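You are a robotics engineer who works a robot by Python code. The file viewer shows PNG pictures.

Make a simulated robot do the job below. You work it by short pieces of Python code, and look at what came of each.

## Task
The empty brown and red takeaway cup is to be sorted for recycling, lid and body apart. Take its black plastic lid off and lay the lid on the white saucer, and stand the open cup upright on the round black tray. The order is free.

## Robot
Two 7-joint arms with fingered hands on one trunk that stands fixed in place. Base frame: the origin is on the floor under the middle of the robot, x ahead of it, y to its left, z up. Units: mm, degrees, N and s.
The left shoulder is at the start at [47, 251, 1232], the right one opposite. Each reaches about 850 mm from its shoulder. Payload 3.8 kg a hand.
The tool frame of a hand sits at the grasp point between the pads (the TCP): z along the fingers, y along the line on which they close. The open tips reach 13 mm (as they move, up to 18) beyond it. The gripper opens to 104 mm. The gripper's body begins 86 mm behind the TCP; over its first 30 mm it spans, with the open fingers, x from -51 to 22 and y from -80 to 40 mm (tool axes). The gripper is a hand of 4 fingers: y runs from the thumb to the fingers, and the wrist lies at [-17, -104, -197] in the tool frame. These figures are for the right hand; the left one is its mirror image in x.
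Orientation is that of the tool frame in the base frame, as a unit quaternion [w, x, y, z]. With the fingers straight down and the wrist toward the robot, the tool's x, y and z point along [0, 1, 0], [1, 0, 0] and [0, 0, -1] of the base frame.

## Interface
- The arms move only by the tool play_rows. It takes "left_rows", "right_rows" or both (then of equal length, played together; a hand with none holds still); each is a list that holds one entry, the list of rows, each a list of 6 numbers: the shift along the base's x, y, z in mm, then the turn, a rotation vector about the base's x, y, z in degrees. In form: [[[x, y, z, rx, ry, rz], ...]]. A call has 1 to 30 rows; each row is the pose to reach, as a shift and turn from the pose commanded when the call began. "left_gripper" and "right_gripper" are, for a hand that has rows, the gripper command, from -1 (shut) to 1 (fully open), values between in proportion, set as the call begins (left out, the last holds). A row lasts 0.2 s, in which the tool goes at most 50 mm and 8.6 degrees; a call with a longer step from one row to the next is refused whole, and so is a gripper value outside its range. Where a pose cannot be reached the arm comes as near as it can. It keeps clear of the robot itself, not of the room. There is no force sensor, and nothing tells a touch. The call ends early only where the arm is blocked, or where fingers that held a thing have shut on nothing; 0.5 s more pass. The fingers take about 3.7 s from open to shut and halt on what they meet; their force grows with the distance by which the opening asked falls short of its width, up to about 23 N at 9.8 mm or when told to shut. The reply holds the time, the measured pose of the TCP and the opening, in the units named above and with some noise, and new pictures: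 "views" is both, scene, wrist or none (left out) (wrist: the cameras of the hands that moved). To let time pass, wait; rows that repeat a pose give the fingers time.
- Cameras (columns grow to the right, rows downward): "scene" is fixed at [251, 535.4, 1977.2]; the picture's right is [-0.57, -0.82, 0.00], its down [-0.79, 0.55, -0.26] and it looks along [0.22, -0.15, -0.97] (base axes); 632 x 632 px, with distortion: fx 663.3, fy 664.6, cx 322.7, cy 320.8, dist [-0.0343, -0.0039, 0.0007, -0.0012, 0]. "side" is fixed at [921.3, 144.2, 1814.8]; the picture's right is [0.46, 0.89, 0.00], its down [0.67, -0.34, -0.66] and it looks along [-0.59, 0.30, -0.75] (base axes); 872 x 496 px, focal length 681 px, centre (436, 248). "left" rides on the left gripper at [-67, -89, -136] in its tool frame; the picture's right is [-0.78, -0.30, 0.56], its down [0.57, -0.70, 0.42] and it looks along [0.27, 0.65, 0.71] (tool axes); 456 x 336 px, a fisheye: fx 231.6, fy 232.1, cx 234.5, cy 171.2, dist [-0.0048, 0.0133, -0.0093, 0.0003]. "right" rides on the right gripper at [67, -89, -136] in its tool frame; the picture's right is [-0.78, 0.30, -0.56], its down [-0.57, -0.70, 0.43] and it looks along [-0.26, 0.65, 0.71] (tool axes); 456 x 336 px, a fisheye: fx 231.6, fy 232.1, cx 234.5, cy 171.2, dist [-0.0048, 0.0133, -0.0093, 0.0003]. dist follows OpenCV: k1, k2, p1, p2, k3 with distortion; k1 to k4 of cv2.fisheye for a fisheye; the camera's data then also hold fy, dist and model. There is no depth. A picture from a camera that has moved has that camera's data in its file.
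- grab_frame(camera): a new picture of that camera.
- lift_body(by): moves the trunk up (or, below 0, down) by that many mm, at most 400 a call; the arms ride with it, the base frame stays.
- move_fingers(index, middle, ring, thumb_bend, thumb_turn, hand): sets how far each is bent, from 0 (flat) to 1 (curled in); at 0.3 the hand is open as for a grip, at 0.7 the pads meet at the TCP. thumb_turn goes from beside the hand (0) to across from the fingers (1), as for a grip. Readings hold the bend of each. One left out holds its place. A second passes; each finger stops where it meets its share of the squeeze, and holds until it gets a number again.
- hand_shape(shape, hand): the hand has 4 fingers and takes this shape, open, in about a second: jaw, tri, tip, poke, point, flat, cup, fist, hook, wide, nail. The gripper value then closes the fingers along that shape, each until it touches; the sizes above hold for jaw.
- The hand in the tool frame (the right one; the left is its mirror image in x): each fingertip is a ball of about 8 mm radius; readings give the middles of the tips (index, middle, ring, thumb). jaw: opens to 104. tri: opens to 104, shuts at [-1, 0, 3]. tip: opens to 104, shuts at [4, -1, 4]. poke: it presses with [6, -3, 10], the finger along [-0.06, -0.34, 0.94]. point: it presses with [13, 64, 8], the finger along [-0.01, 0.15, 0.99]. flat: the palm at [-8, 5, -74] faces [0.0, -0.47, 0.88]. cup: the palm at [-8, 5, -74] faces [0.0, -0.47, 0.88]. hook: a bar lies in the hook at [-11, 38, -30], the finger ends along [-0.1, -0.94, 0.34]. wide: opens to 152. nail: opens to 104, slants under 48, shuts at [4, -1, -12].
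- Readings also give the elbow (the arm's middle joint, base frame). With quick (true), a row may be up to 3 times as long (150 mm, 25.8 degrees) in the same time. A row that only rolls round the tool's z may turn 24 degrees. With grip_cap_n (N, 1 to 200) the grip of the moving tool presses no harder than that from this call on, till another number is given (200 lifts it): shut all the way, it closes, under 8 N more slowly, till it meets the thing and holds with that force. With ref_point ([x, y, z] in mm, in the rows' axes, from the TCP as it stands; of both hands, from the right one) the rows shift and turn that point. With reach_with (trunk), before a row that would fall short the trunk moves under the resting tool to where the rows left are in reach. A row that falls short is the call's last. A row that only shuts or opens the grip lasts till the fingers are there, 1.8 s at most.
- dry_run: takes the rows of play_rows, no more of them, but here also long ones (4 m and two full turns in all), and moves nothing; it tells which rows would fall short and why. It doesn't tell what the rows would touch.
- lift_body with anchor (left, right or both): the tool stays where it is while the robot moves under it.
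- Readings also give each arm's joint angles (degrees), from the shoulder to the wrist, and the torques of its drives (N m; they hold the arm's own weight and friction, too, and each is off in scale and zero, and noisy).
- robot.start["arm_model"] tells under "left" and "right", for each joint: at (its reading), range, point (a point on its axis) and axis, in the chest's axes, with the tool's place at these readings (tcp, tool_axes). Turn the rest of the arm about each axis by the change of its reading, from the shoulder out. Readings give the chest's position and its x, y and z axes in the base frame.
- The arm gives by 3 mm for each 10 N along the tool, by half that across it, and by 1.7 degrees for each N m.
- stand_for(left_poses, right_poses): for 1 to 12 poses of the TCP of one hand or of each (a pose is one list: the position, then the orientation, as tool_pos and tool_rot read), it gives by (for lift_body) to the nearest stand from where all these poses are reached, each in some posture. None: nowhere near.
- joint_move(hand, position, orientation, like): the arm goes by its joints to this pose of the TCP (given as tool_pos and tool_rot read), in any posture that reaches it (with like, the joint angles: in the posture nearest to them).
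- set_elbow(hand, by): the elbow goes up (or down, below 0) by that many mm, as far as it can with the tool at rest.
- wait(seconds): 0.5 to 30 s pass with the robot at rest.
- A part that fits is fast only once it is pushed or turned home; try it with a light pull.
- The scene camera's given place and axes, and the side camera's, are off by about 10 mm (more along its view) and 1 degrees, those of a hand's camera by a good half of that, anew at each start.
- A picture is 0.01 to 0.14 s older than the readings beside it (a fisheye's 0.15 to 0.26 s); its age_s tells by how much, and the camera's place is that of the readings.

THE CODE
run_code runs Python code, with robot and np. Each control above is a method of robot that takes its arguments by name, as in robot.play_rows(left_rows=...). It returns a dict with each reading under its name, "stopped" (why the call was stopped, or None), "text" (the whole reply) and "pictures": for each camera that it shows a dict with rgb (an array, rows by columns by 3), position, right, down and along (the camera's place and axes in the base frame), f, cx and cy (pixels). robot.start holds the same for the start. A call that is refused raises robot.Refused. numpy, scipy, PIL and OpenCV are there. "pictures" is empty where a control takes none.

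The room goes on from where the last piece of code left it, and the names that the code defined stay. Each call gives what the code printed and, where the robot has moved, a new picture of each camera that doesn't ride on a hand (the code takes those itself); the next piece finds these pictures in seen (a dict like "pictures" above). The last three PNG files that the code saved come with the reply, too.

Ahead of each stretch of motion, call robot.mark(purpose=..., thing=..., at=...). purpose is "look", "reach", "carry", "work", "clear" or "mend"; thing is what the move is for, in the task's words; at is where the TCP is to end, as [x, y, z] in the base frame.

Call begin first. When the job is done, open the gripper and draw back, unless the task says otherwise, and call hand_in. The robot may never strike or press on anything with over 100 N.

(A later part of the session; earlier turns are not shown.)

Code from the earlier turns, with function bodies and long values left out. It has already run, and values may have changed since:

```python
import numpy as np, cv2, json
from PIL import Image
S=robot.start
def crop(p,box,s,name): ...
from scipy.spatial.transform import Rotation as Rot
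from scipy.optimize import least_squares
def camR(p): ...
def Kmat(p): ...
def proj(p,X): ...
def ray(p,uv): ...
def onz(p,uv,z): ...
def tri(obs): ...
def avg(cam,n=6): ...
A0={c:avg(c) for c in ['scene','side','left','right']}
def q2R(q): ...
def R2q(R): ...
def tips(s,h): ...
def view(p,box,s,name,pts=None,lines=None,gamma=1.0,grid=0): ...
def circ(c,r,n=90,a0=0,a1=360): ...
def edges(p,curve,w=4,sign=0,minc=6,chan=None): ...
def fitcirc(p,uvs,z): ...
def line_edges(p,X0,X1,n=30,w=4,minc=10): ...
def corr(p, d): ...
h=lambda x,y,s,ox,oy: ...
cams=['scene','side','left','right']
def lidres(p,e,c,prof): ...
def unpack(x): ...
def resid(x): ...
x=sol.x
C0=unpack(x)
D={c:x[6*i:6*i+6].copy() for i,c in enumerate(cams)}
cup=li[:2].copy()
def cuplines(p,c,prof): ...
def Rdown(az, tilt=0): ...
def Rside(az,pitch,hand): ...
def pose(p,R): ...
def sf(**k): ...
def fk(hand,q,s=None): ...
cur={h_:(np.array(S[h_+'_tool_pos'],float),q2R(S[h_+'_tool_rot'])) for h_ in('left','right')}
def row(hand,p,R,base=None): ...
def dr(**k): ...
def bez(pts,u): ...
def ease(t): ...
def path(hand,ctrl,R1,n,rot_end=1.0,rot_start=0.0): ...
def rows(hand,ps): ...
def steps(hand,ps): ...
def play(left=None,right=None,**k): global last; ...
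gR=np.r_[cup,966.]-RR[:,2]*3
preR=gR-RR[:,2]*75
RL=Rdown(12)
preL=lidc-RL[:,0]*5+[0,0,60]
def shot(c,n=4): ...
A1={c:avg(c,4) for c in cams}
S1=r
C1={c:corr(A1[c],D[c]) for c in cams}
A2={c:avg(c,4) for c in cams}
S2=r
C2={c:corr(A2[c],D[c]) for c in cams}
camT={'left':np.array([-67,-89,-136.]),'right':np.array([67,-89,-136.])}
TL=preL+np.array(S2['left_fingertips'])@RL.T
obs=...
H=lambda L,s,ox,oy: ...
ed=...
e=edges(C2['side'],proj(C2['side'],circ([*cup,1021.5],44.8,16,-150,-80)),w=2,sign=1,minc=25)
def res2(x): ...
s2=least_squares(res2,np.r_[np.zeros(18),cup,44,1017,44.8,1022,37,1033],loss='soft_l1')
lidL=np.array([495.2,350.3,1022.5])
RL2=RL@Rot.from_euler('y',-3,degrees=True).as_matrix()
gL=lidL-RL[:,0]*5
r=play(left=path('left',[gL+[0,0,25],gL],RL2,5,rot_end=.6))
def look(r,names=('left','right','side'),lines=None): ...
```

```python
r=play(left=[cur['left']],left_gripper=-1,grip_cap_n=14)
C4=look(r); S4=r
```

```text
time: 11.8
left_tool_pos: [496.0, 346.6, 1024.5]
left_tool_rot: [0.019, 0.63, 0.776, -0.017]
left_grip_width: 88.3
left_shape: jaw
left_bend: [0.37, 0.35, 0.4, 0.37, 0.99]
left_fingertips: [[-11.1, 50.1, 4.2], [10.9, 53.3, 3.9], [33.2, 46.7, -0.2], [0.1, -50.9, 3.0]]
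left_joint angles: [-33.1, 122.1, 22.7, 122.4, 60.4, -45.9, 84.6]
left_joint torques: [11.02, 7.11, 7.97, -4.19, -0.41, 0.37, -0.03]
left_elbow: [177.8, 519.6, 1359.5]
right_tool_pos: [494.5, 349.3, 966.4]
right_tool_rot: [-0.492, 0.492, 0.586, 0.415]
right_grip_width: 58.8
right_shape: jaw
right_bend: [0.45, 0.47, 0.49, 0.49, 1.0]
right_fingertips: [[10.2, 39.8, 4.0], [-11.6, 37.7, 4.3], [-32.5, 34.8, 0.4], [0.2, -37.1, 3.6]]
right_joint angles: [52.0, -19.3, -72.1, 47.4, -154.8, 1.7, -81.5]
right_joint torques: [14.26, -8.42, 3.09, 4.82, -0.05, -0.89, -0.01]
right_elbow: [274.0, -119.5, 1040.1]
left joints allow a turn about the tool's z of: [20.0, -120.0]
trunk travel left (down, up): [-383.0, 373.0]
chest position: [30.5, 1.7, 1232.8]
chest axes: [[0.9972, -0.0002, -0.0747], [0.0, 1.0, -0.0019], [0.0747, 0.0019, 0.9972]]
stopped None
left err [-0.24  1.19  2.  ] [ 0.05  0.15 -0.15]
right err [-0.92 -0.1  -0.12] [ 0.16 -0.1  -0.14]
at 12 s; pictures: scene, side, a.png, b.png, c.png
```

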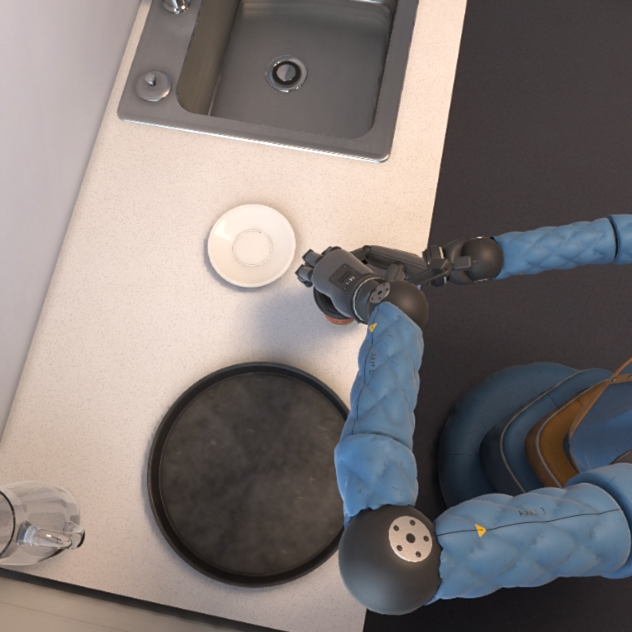

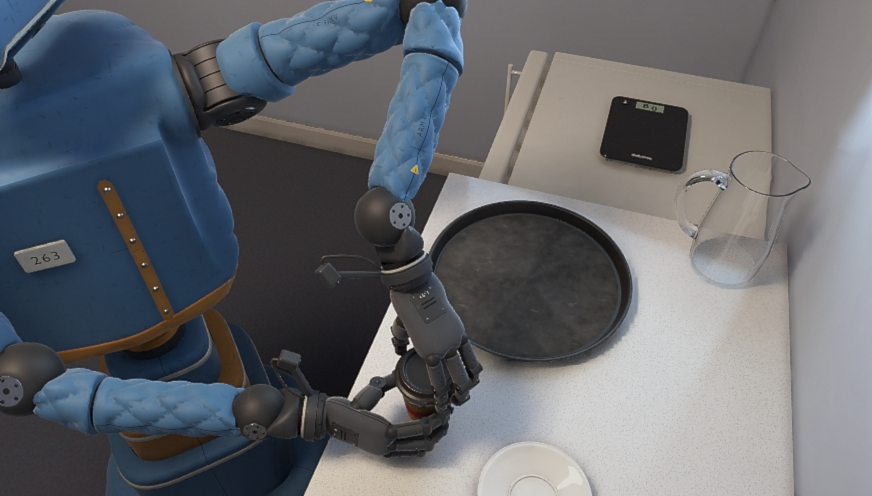

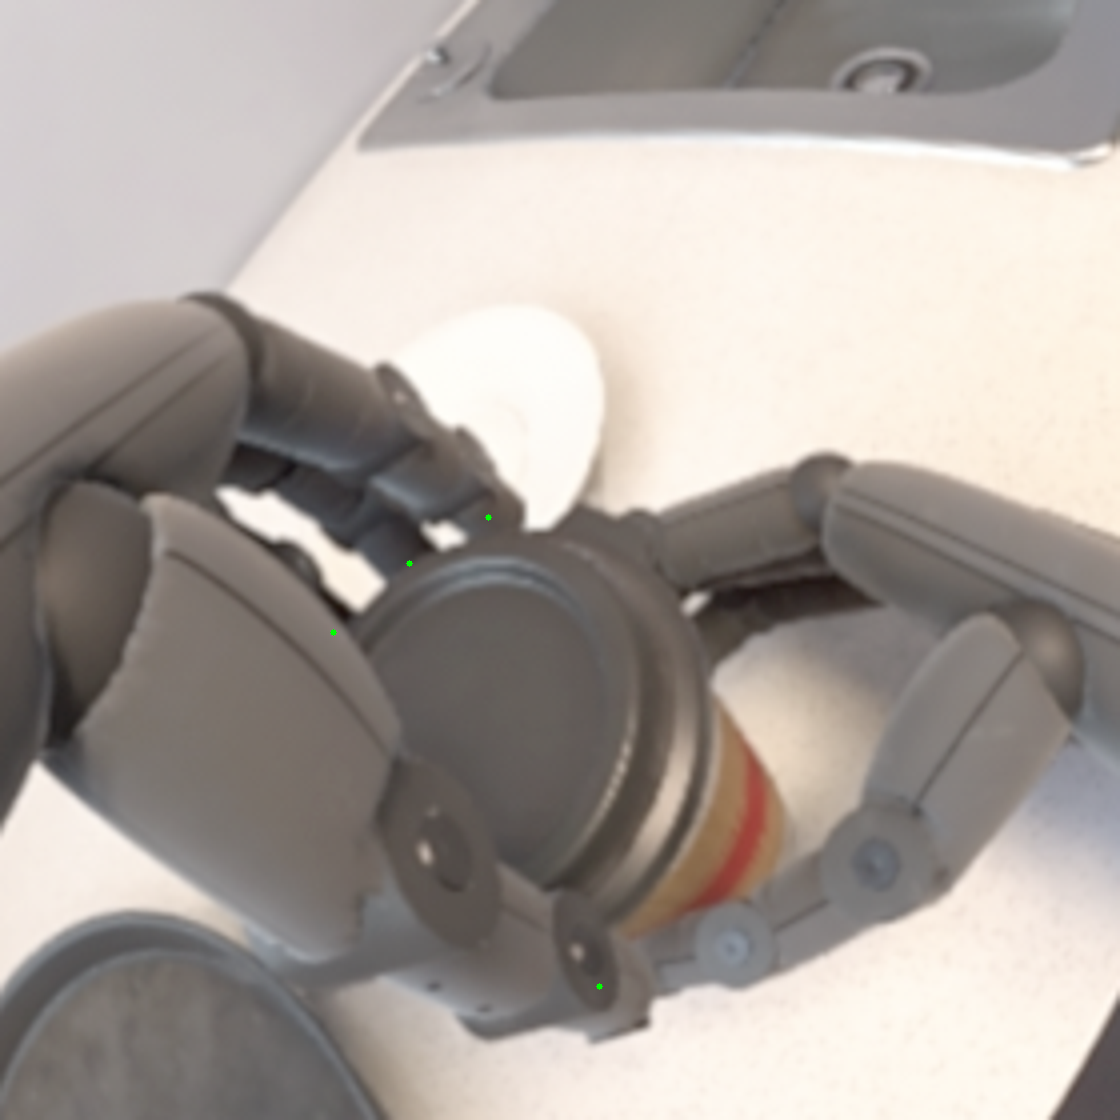

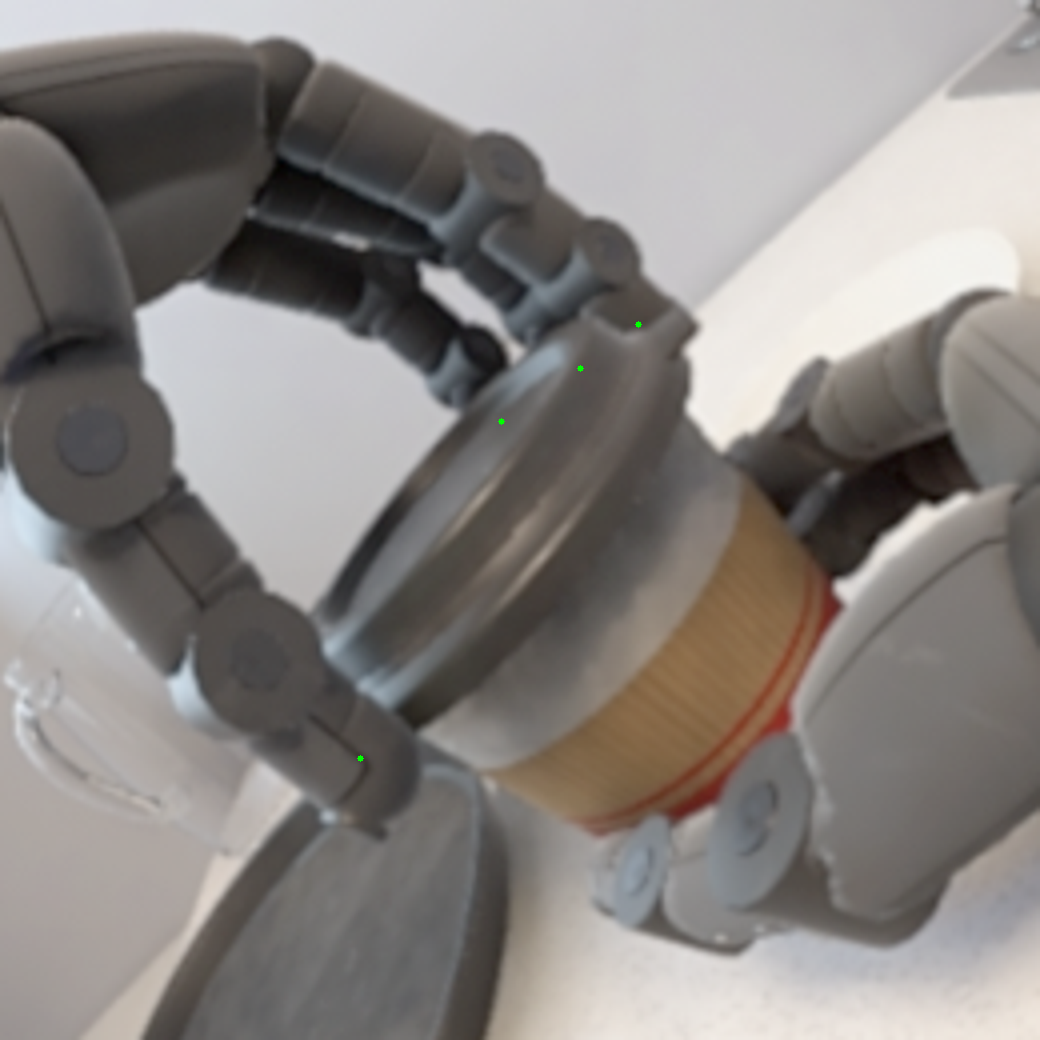

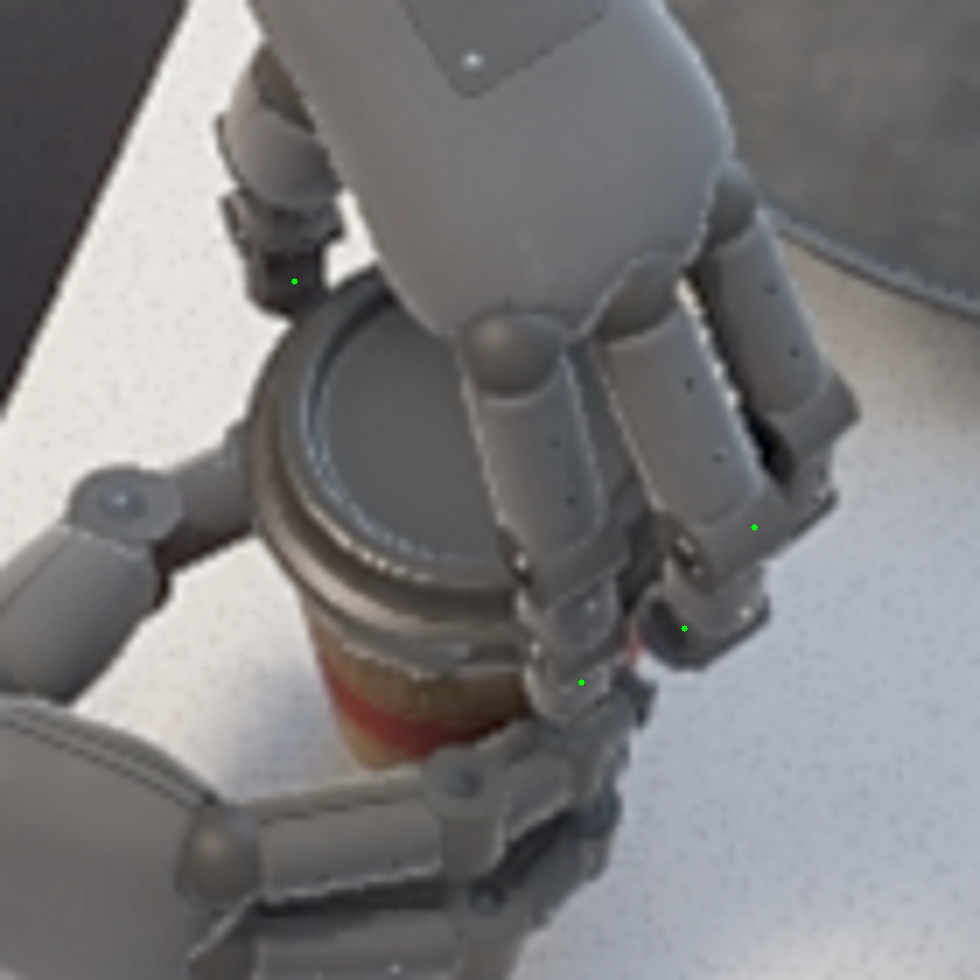

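```python
d=np.array([np.cos(np.radians(-10)),np.sin(np.radians(-10)),0]); ax=np.cross(d,[0,0,1])
ps=[(gL+[0,0,z],Rot.from_rotvec(ax*a,degrees=True).as_matrix()@RL2) for z,a in [(1.5,1),(3.5,2),(5.5,3),(8,3.7),(10.5,4),(13,4),(16,4),(19,3.5),(22,3)]]
robot.mark(purpose='work',thing='black plastic lid',at=[float(v) for v in ps[-1][0]])
r=play(left=ps)
C5=look(r); S5=r
```

```text
time: 14.0
left_tool_pos: [496.1, 346.7, 1044.5]
left_tool_rot: [0.043, 0.631, 0.775, -0.004]
left_grip_width: 87.7
left_shape: jaw
left_bend: [0.37, 0.35, 0.4, 0.37, 0.98]
left_fingertips: [[-11.1, 50.1, 4.2], [10.9, 53.3, 3.9], [33.2, 45.7, -1.0], [-1.0, -50.9, 2.8]]
left_joint angles: [-29.3, 119.8, 22.4, 124.5, 59.0, -47.1, 84.8]
left_joint torques: [11.51, 7.54, 8.02, -3.96, -0.35, 0.39, -0.07]
left_elbow: [161.5, 523.8, 1357.2]
right_tool_pos: [494.5, 349.2, 966.4]
right_tool_rot: [-0.492, 0.492, 0.586, 0.415]
right_grip_width: 58.8
right_shape: jaw
right_bend: [0.45, 0.47, 0.49, 0.49, 1.0]
right_fingertips: [[10.2, 39.8, 4.0], [-11.6, 37.7, 4.3], [-32.5, 34.8, 0.4], [0.2, -37.1, 3.6]]
right_joint angles: [52.0, -19.3, -72.1, 47.4, -154.8, 1.7, -81.4]
right_joint torques: [13.96, -8.43, 3.55, 4.59, -0.15, -0.9, -0.03]
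right_elbow: [274.0, -119.5, 1040.1]
left joints allow a turn about the tool's z of: [30.0, -120.0]
trunk travel left (down, up): [-383.0, 373.0]
chest position: [30.4, 1.7, 1232.8]
chest axes: [[0.9972, -0.0001, -0.0746], [0.0, 1.0, -0.0018], [0.0746, 0.0018, 0.9972]]
stopped None
left err [-0.14  1.29  0.  ] [ 0.01  0.03 -0.23]
right err [-0.92 -0.2  -0.12] [ 0.16 -0.1  -0.14]
at 14 s; pictures: scene, side, a.png, b.png, c.png
```

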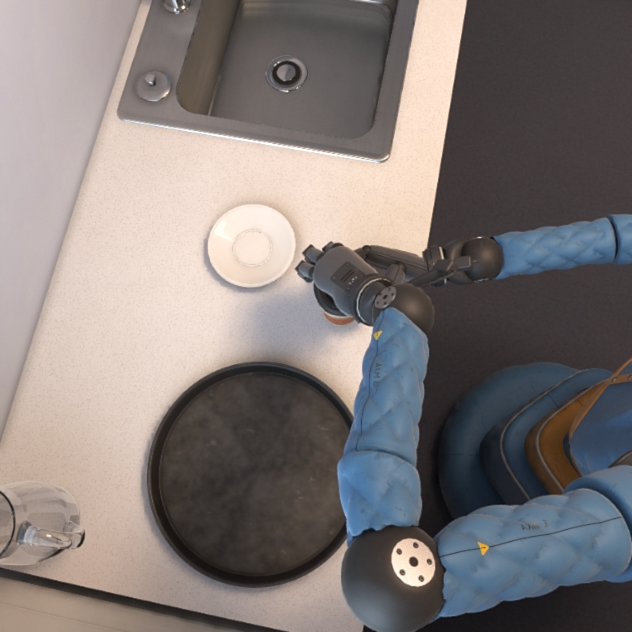

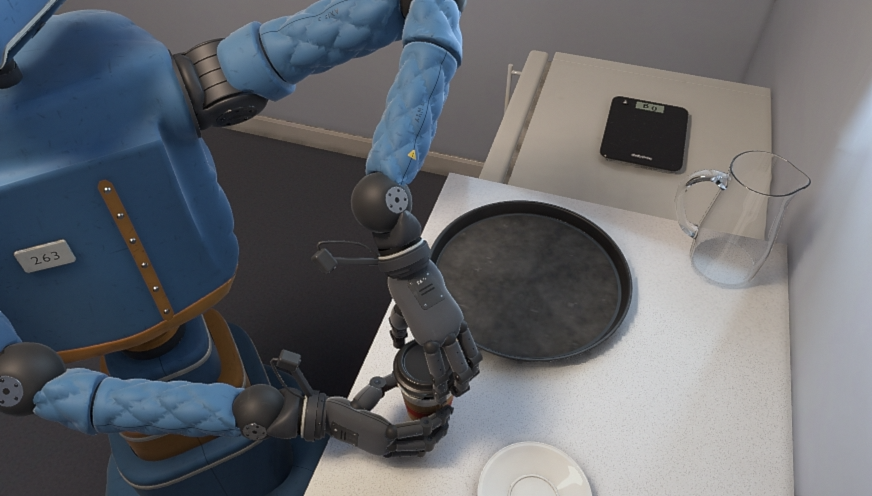

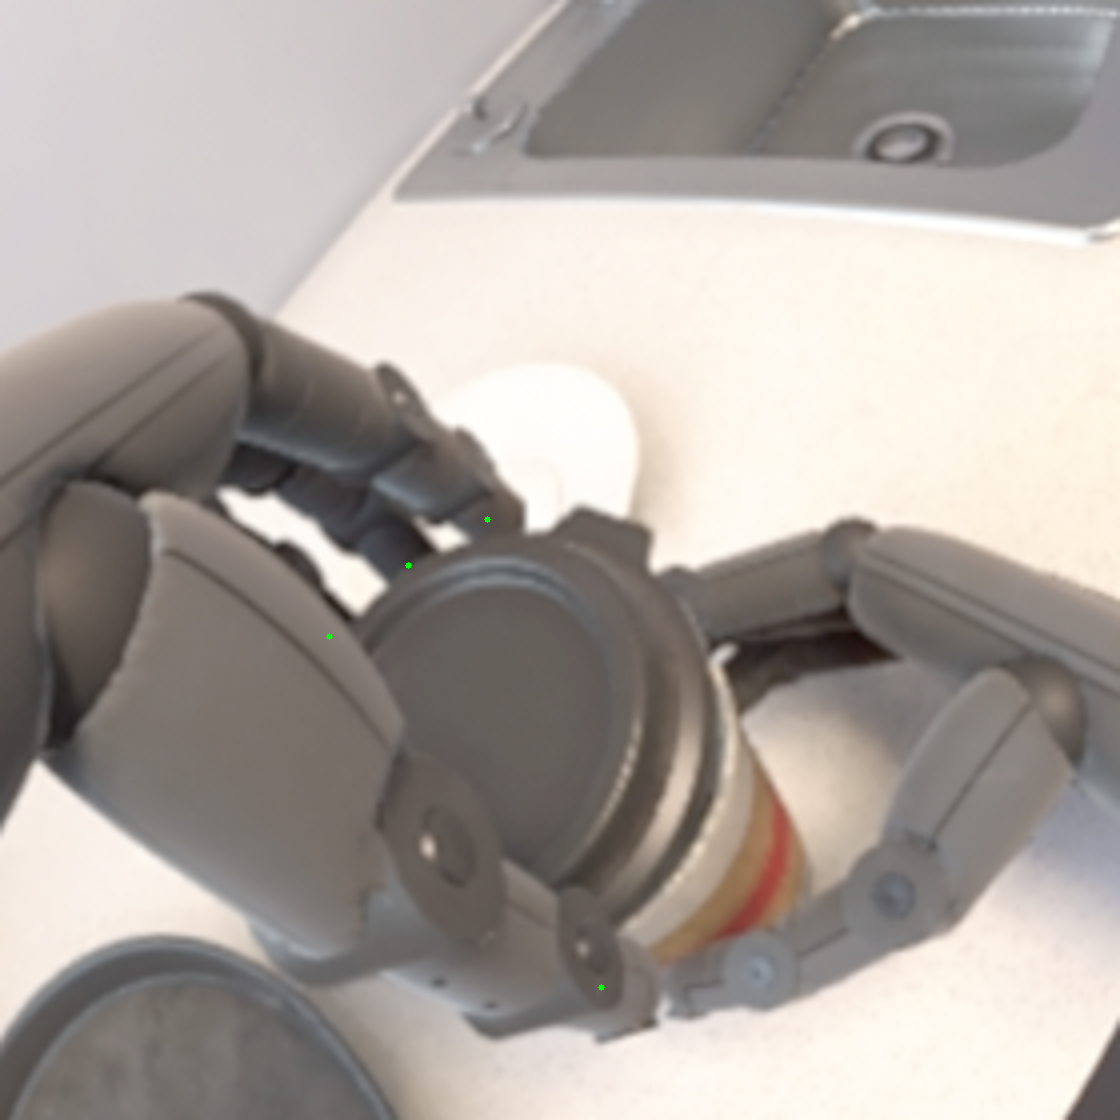

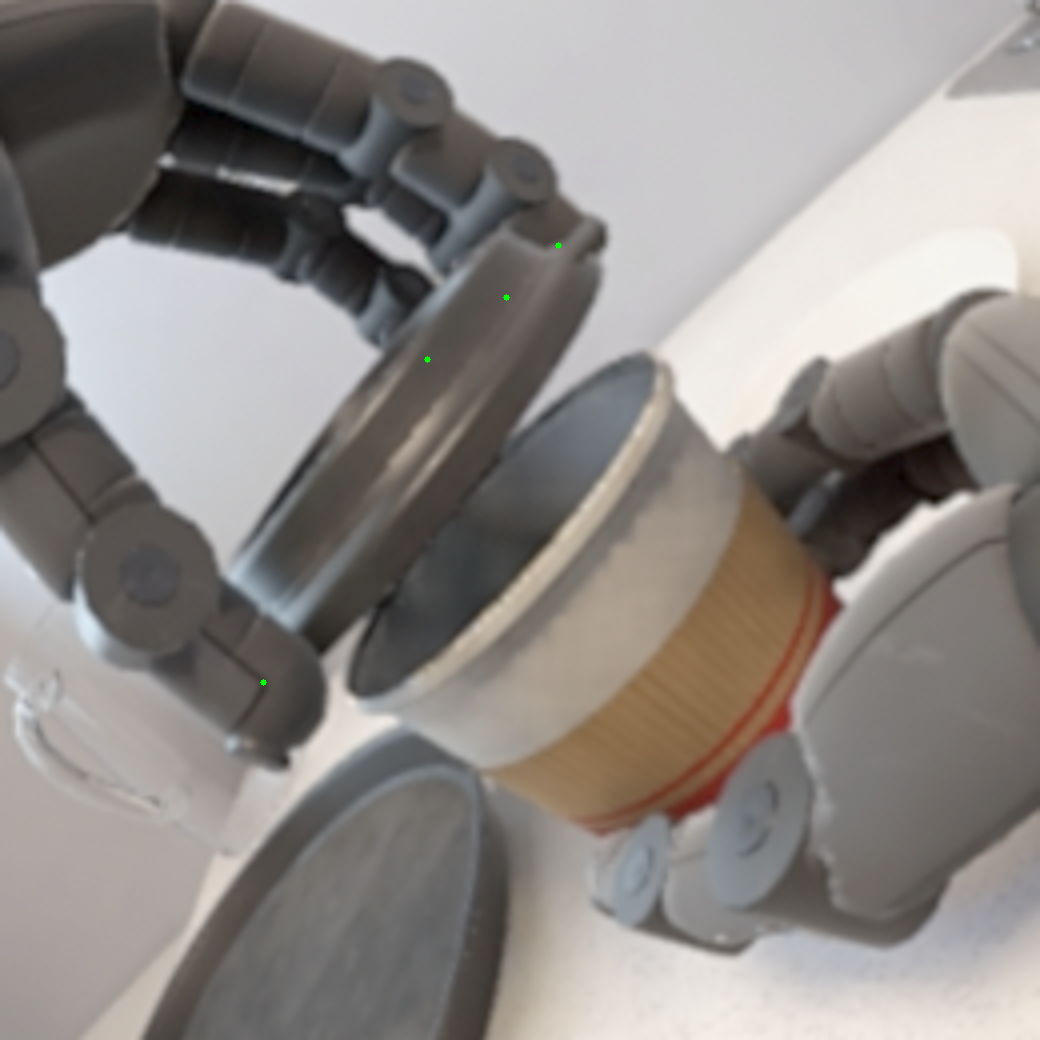

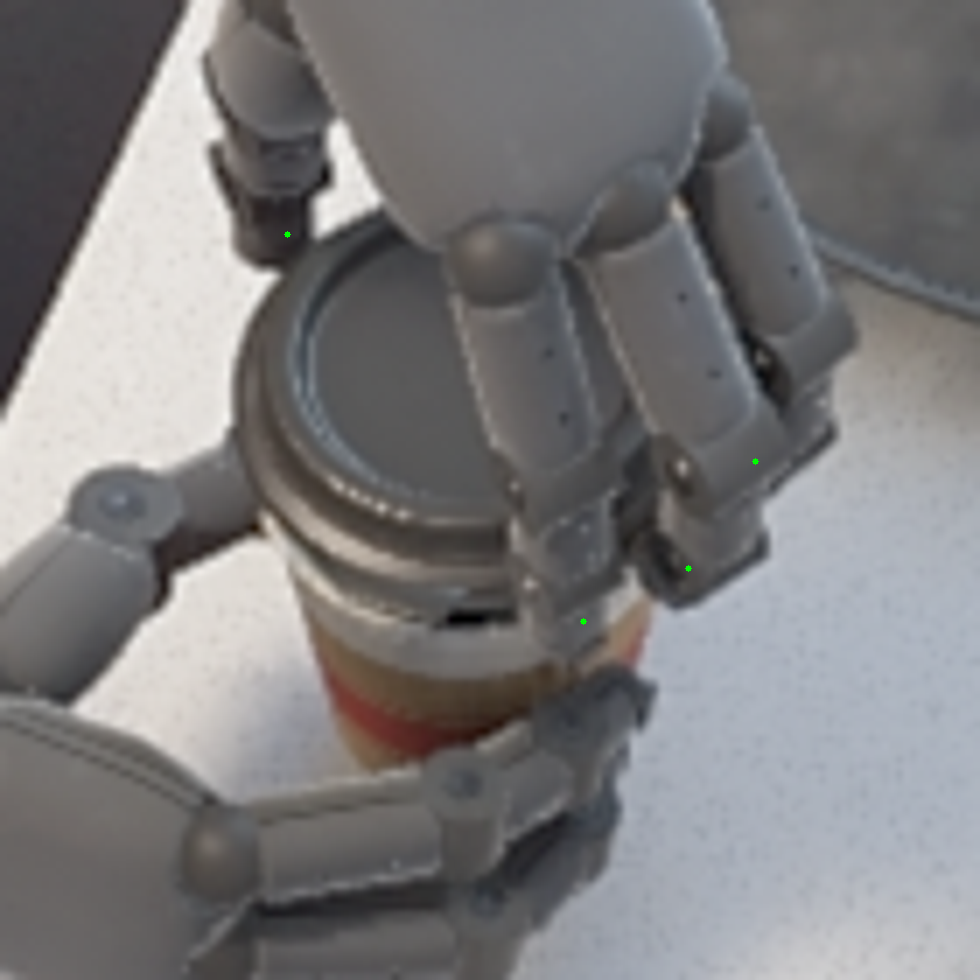

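```python
def stretch(p,lo,hi):
    q=dict(p); q['rgb']=np.clip((p['rgb'].astype(float)-lo)*255/(hi-lo),0,255).astype(np.uint8); return q
sa=x[28:32]; tr=x[24:28]
def LL(p,c,pr): return [proj(p,circ([c[0],c[1],z],r_)) for r_,z in pr]
pr_=[(74.4,930.3),(35,917)]
a=view(stretch(C0['scene'],170,255),(200,195,305,300),6,None,lines=LL(C0['scene'],sa,pr_))
b=view(stretch(C0['side'],150,240),(470,391,600,496),6,None,lines=LL(C0['side'],sa,pr_))
Image.fromarray(np.hstack([a,b])).save('a.png')
a=view(stretch(C1['right'],170,255),(200,110,305,215),6,None,lines=LL(C1['right'],sa,pr_))
b=view(stretch(C1['left'],200,255),(185,110,290,215),6,None,lines=LL(C1['left'],sa,pr_))
Image.fromarray(np.hstack([a,b])).save('b.png')
pr_=[(170.3,932.6),(155,912)]
a=view(stretch(C5['scene'],0,110),(140,355,380,595),3,None,lines=LL(C5['scene'],tr,pr_))
b=view(stretch(C5['side'],0,110),(410,170,650,410),3,None,lines=LL(C5['side'],tr,pr_))
Image.fromarray(np.hstack([a,b])).save('c.png')
```

```text
at 14 s; pictures: a.png, b.png, c.png
```

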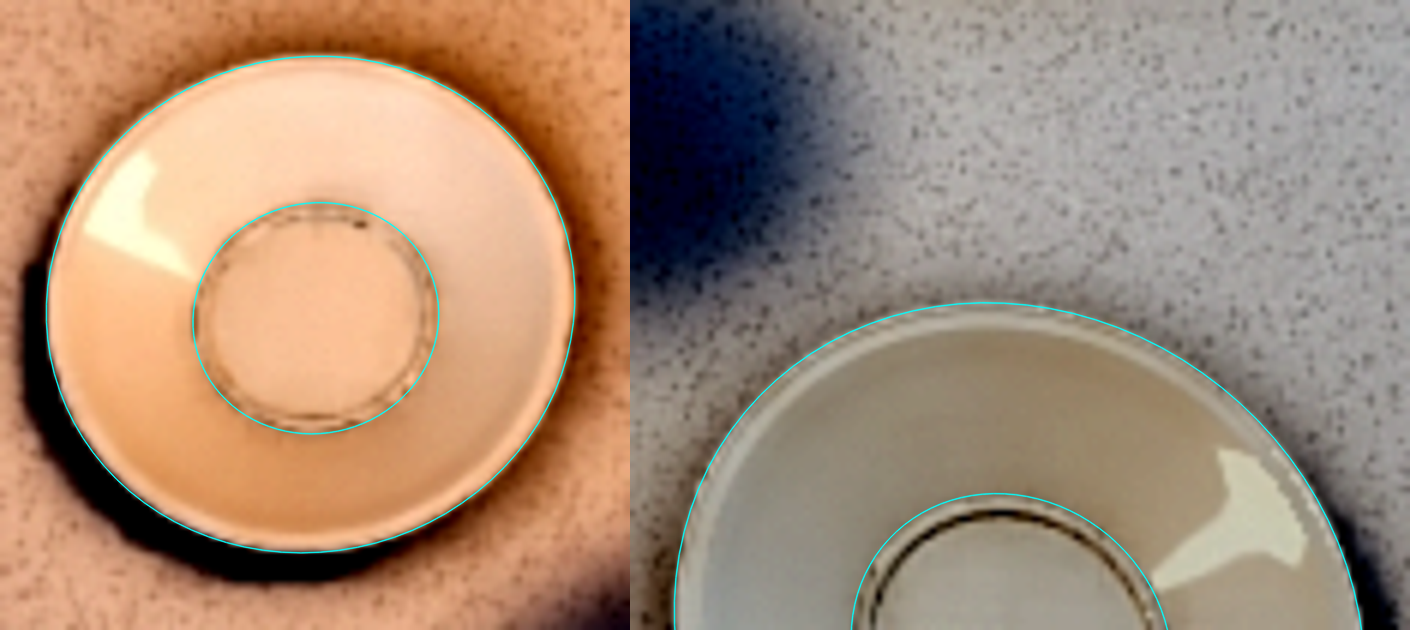

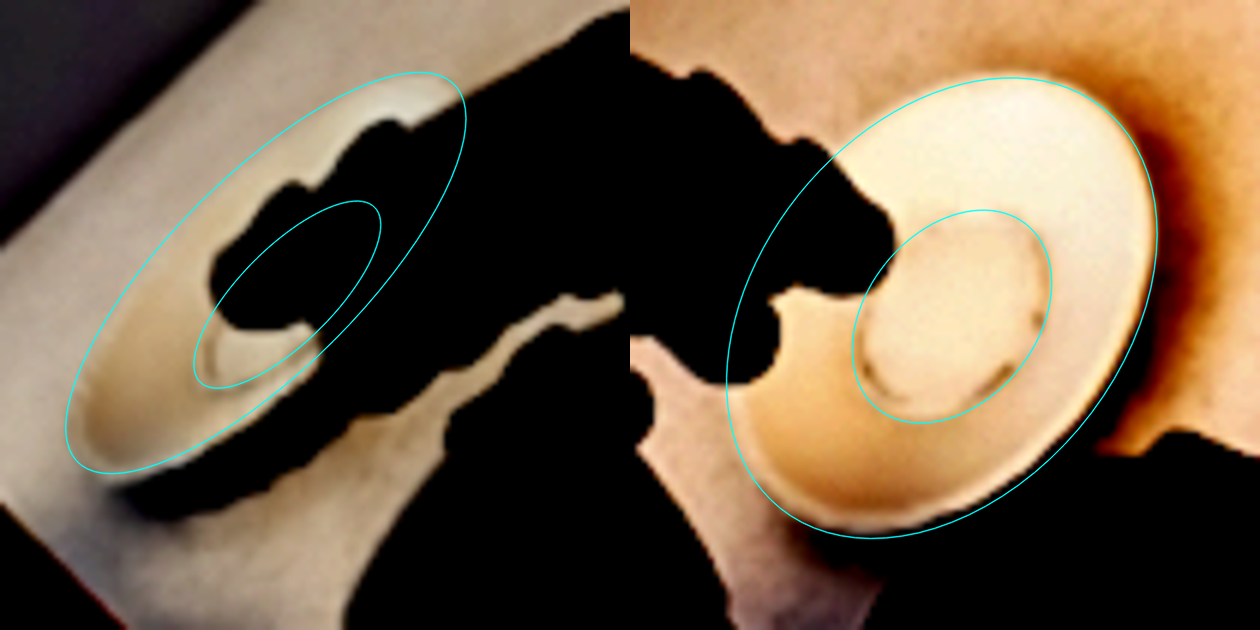

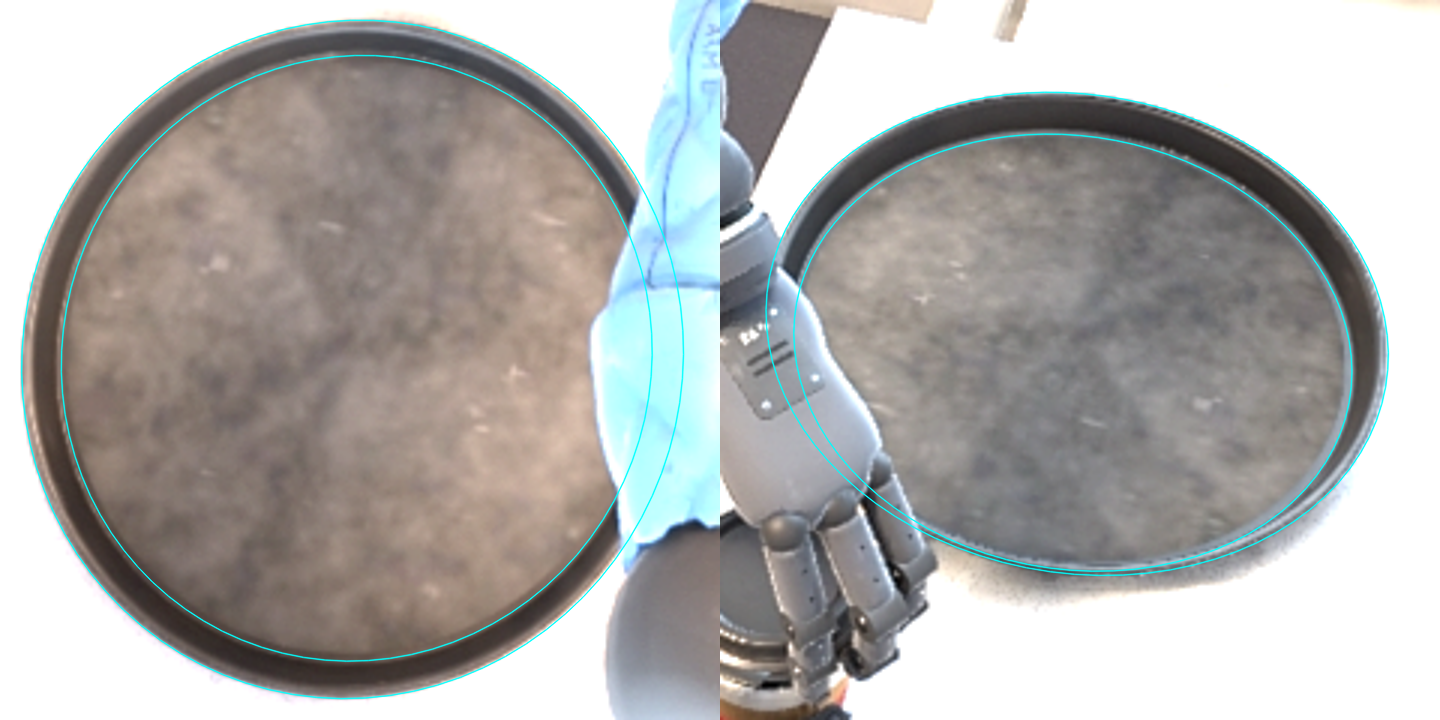

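```python
offL=np.array([0.2,1.7,1.0])
plL=np.array([sa[0],sa[1],946.])-offL-RL[:,0]*5
ps=path('left',[cur['left'][0]+[10,4,45],plL+[0,0,150],plL+[0,0,70],plL],RL2,13,rot_end=.6)
print(steps('left',ps)); print(np.array([p for p,_ in ps]))
t=dr(left_rows=rows('left',ps+[(plL-[0,0,10],RL2)])); print(t)
if t.startswith('every row'):
    robot.mark(purpose='carry',thing='black plastic lid',at=[float(v) for v in plL-[0,0,8]])
    r=play(left=ps); S6=r
    C6={c:corr(avg(c,4),D[c]) for c in cams}
    pr_=[(74.4,930.3),(34,916.5)]
    view(C6['left'],(130,110,330,310),5,'a.png',proj(C6['left'],tips(r,'left')),lines=LL(C6['left'],sa,pr_))
    view(C6['right'],(200,50,340,170),8,'b.png',proj(C6['right'],tips(r,'left')),lines=LL(C6['right'],sa,pr_))
    view(C6['side'],(460,390,610,496),7,'c.png',proj(C6['side'],tips(r,'left')),lines=LL(C6['side'],sa,pr_))
```

```text
(np.float64(29.565413258570242), np.float64(0.5219238355333041))
[[ 500.03  346.85 1052.39]
 [ 511.22  351.   1061.76]
 [ 529.12  357.58 1069.  ]
 [ 551.77  365.88 1072.91]
 [ 577.42  375.26 1072.64]
 [ 604.2   385.04 1067.17]
 [ 629.64  394.32 1055.3 ]
 [ 650.33  401.87 1036.52]
 [ 663.39  406.62 1013.11]
 [ 669.41  408.82  989.54]
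 [ 671.36  409.53  969.21]
 [ 671.73  409.66  953.95]
 [ 671.75  409.67  945.  ]]
every row is in reach
left fingertips at the last pose, as now bent (base frame): [[722.0, 410.0, 933.0], [720.0, 432.0, 932.0], [709.0, 453.0, 935.0], [621.0, 399.0, 933.0]]
time: 17.8
left_tool_pos: [670.6, 408.5, 946.4]
left_tool_rot: [0.02, 0.63, 0.777, -0.015]
left_grip_width: 86.0
left_shape: jaw
left_bend: [0.38, 0.35, 0.4, 0.38, 0.98]
left_fingertips: [[-11.1, 49.3, 4.3], [10.9, 53.3, 3.9], [33.9, 45.7, 0.8], [0.3, -51.0, 2.0]]
left_joint angles: [-65.6, 142.1, 30.0, 69.8, 96.0, -22.7, 49.7]
left_joint torques: [18.12, 3.04, 5.97, -5.77, 0.03, 0.77, 0.01]
left_elbow: [302.4, 438.0, 1301.3]
right_tool_pos: [494.7, 349.2, 966.4]
right_tool_rot: [-0.492, 0.492, 0.586, 0.415]
right_grip_width: 59.2
right_shape: jaw
right_bend: [0.45, 0.47, 0.49, 0.49, 1.0]
right_fingertips: [[10.2, 39.8, 4.0], [-11.6, 37.7, 4.3], [-33.9, 35.1, 0.2], [0.2, -37.1, 3.6]]
right_joint angles: [51.8, -19.3, -72.0, 47.5, -154.9, 1.8, -81.6]
right_joint torques: [13.64, -8.29, 3.73, 5.37, -0.12, -0.9, -0.06]
right_elbow: [270.6, -118.6, 1041.5]
left joints allow a turn about the tool's z of: [0.0, -20.0]
trunk travel left (down, up): [-383.0, 373.0]
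chest position: [30.7, 2.5, 1231.9]
chest axes: [[0.9972, -0.0001, -0.0752], [0.0, 1.0, -0.0018], [0.0752, 0.0018, 0.9972]]
stopped None
left err [-1.15 -1.17  1.4 ] [ 0.16 -0.08 -0.07]
right err [-0.72 -0.2  -0.12] [ 0.16 -0.1  -0.14]
at 18 s; pictures: scene, side, a.png, b.png, c.png
```

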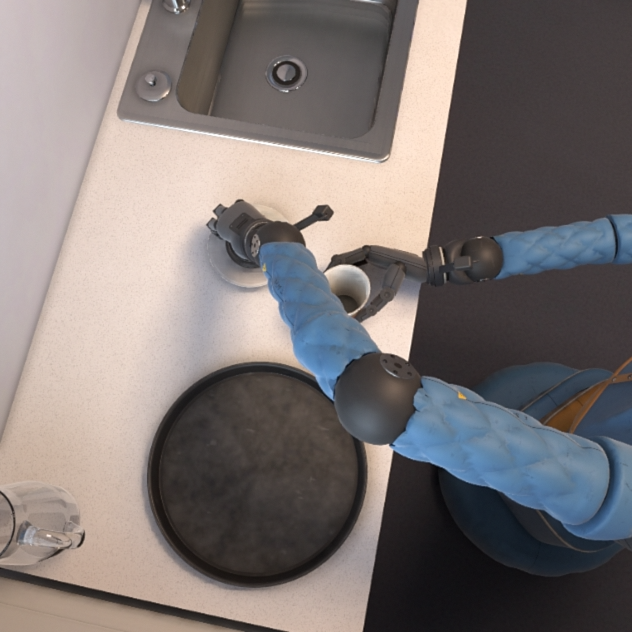

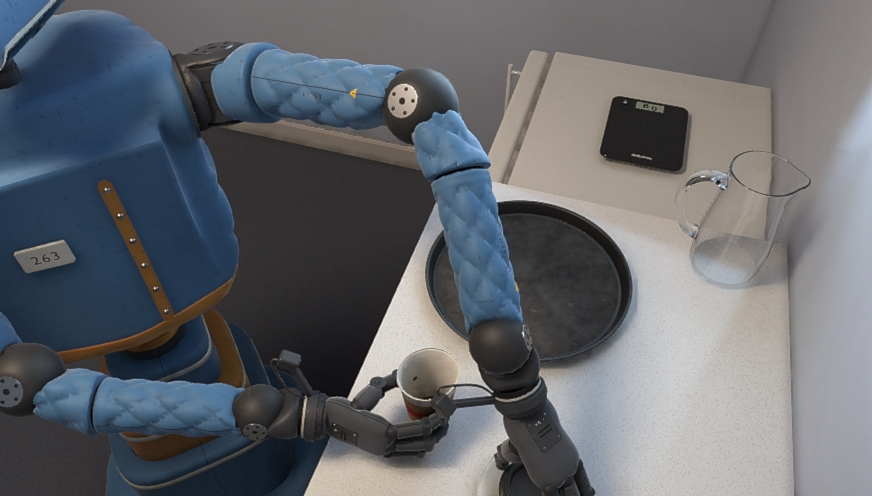

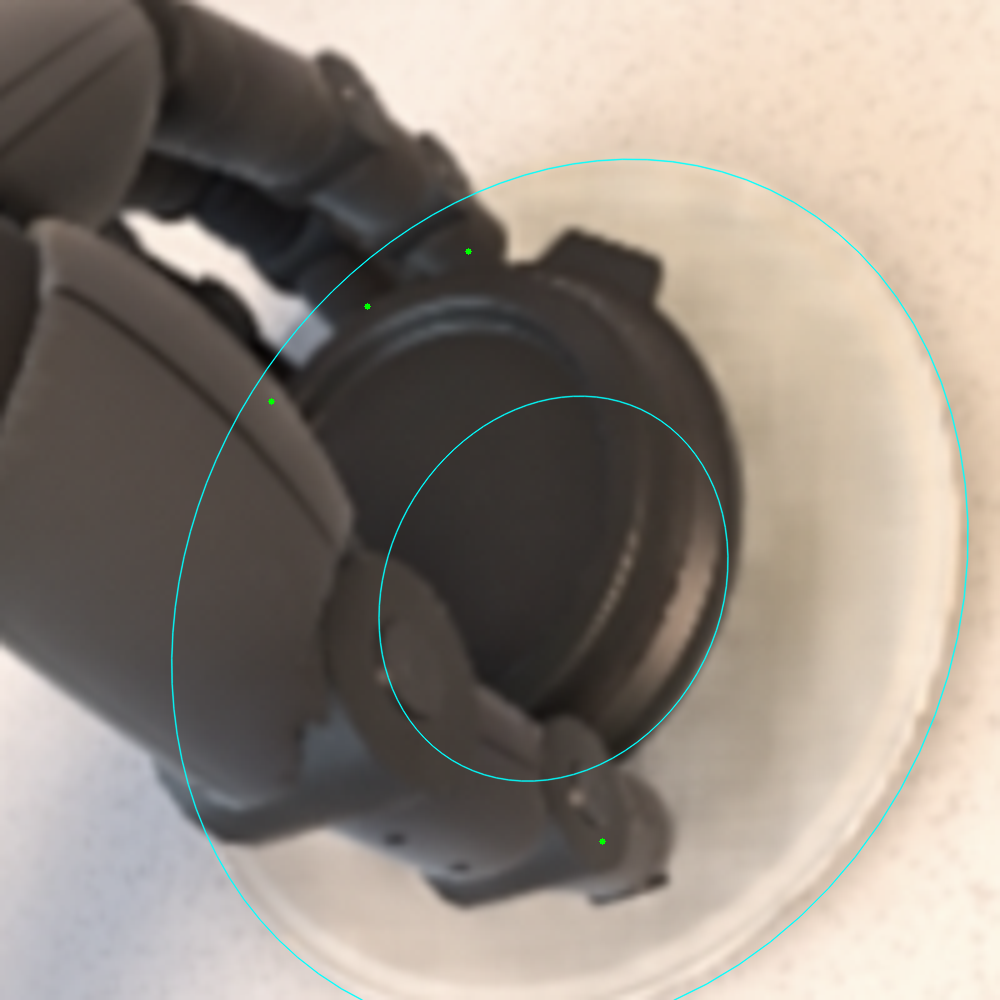

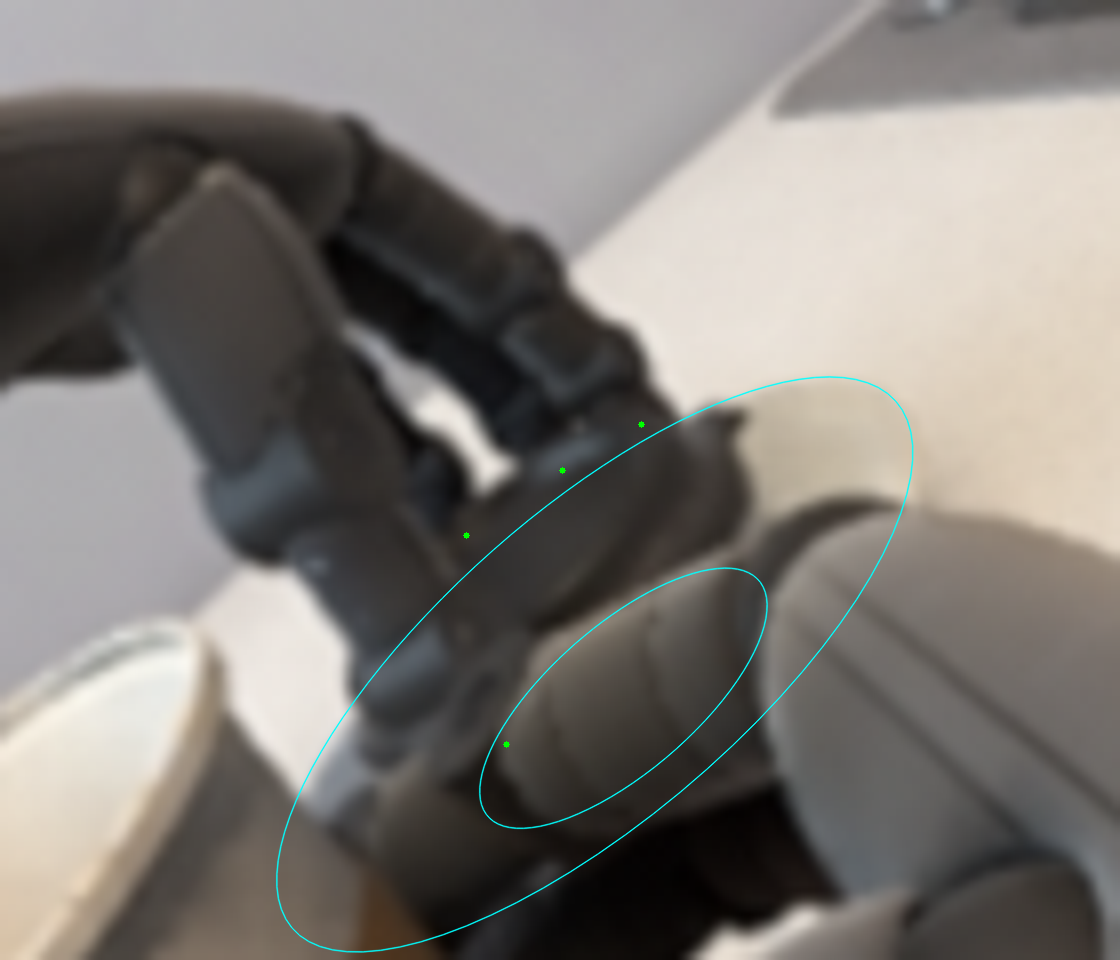

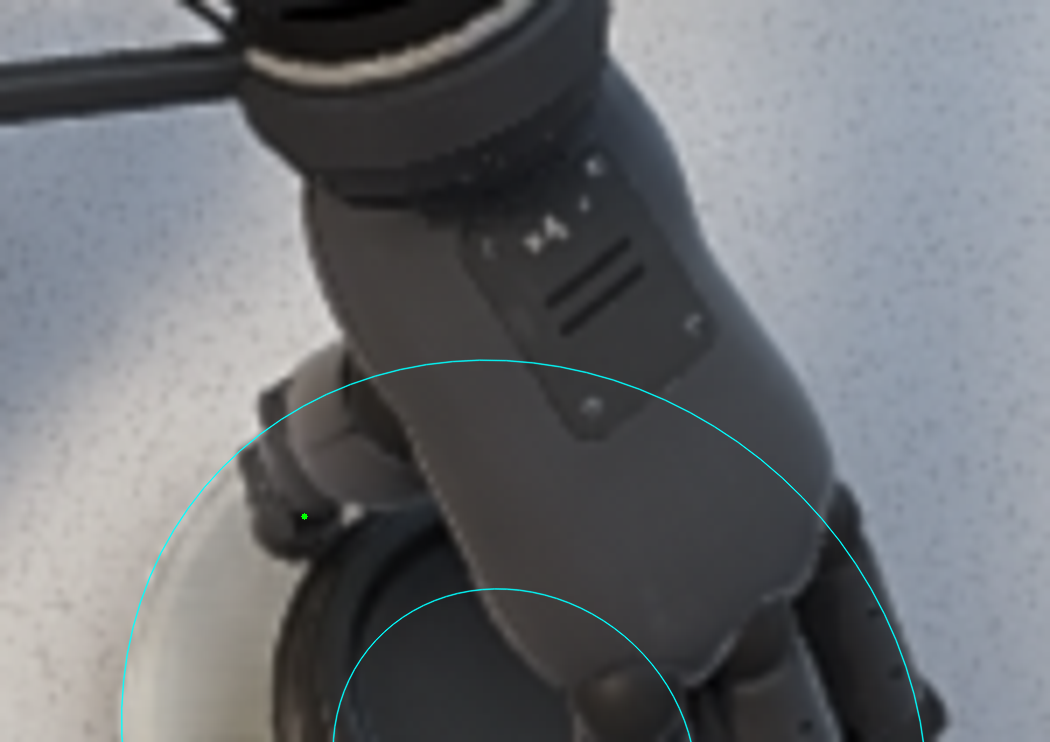

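```python
p1=plL+[0.7,0.7,-8]
ps=[(plL+[0.4,0.4,-4.5],RL2),(p1,RL2)]
t=dr(left_rows=rows('left',ps)); print(t)
if t.startswith('every row'):
    robot.mark(purpose='carry',thing='black plastic lid',at=[float(v) for v in p1])
    r=play(left=ps)
    if r['stopped'] is None:
        robot.mark(purpose='clear',thing='black plastic lid',at=[float(v) for v in p1])
        r=play(left=[cur['left']],left_gripper=0.88)
    S7=r
    C7={c:corr(avg(c,4),D[c]) for c in cams}
    view(C7['left'],(130,110,330,310),5,'a.png',proj(C7['left'],tips(r,'left')),lines=LL(C7['left'],sa,[(74.4,930.3),(44.5,920)]))
    pc=[(43,1023),(28,909)]
    view(C7['right'],(100,80,320,300),5,'b.png',lines=LL(C7['right'],cup,pc))
    view(C7['side'],(375,330,485,440),8,'c.png',lines=LL(C7['side'],cup,pc))
```

```text
every row is in reach
left fingertips at the last pose, as now bent (base frame): [[721.0, 410.0, 935.0], [721.0, 432.0, 934.0], [709.0, 454.0, 936.0], [621.0, 400.0, 935.0]]
time: 18.7
left_tool_pos: [671.0, 410.6, 938.4]
left_tool_rot: [0.02, 0.629, 0.777, -0.015]
left_grip_width: 86.0
left_shape: jaw
left_bend: [0.38, 0.35, 0.4, 0.38, 0.98]
left_fingertips: [[-11.1, 49.3, 4.3], [10.9, 53.3, 3.9], [33.9, 45.7, 0.8], [0.3, -51.0, 2.0]]
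left_joint angles: [-65.7, 144.3, 26.0, 68.7, 100.2, -19.6, 48.7]
left_joint torques: [18.33, 2.2, 5.65, -5.52, -0.09, 0.73, 0.03]
left_elbow: [309.1, 428.5, 1301.1]
right_tool_pos: [494.7, 349.2, 966.3]
right_tool_rot: [-0.493, 0.492, 0.586, 0.415]
right_grip_width: 59.0
right_shape: jaw
right_bend: [0.45, 0.47, 0.49, 0.49, 1.0]
right_fingertips: [[10.2, 39.8, 4.0], [-11.6, 37.7, 4.3], [-33.9, 35.1, 0.2], [0.2, -37.1, 3.6]]
right_joint angles: [51.8, -19.3, -72.0, 47.5, -154.9, 1.8, -81.6]
right_joint torques: [14.55, -8.58, 3.58, 5.14, -0.12, -0.86, -0.08]
right_elbow: [270.6, -118.6, 1041.5]
left joints allow a turn about the tool's z of: [0.0, -10.0]
trunk travel left (down, up): [-383.0, 373.0]
chest position: [30.7, 2.4, 1231.9]
chest axes: [[0.9972, -0.0001, -0.0752], [0.0, 1.0, -0.0017], [0.0752, 0.0017, 0.9972]]
stopped None
left err [-1.45  0.23  1.4 ] [ 0.16 -0.08  0.02]
right err [-0.72 -0.2  -0.22] [ 0.22 -0.04 -0.09]
time: 20.2
left_tool_pos: [671.0, 410.6, 938.6]
left_tool_rot: [0.02, 0.629, 0.777, -0.015]
left_grip_width: 94.1
left_shape: jaw
left_bend: [0.33, 0.32, 0.33, 0.34, 0.98]
left_fingertips: [[-12.5, 55.1, 4.1], [11.8, 57.4, 4.1], [33.4, 55.9, 2.0], [0.5, -57.2, 2.5]]
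left_joint angles: [-65.7, 144.3, 26.1, 68.8, 100.1, -19.6, 48.7]
left_joint torques: [17.72, 2.16, 5.52, -6.05, 0.01, 0.76, -0.01]
left_elbow: [309.1, 428.5, 1301.1]
right_tool_pos: [494.6, 349.2, 966.4]
right_tool_rot: [-0.492, 0.492, 0.586, 0.414]
right_grip_width: 59.0
right_shape: jaw
right_bend: [0.45, 0.47, 0.49, 0.49, 1.0]
right_fingertips: [[10.2, 39.8, 4.0], [-11.6, 37.7, 4.3], [-33.9, 35.1, 0.2], [0.2, -37.1, 3.6]]
right_joint angles: [51.8, -19.3, -71.9, 47.6, -154.9, 1.8, -81.6]
right_joint torques: [14.25, -8.51, 3.14, 5.29, -0.14, -0.9, -0.05]
right_elbow: [270.6, -118.6, 1041.5]
left joints allow a turn about the tool's z of: [0.0, -10.0]
trunk travel left (down, up): [-383.0, 373.0]
chest position: [30.7, 2.5, 1231.9]
chest axes: [[0.9972, -0.0001, -0.0752], [0.0, 1.0, -0.0018], [0.0752, 0.0018, 0.9972]]
stopped None
left err [-1.45  0.23  1.6 ] [ 0.16 -0.08  0.02]
right err [-0.82 -0.2  -0.12] [ 0.09 -0.05 -0.09]
at 20 s; pictures: scene, side, a.png, b.png, c.png
```

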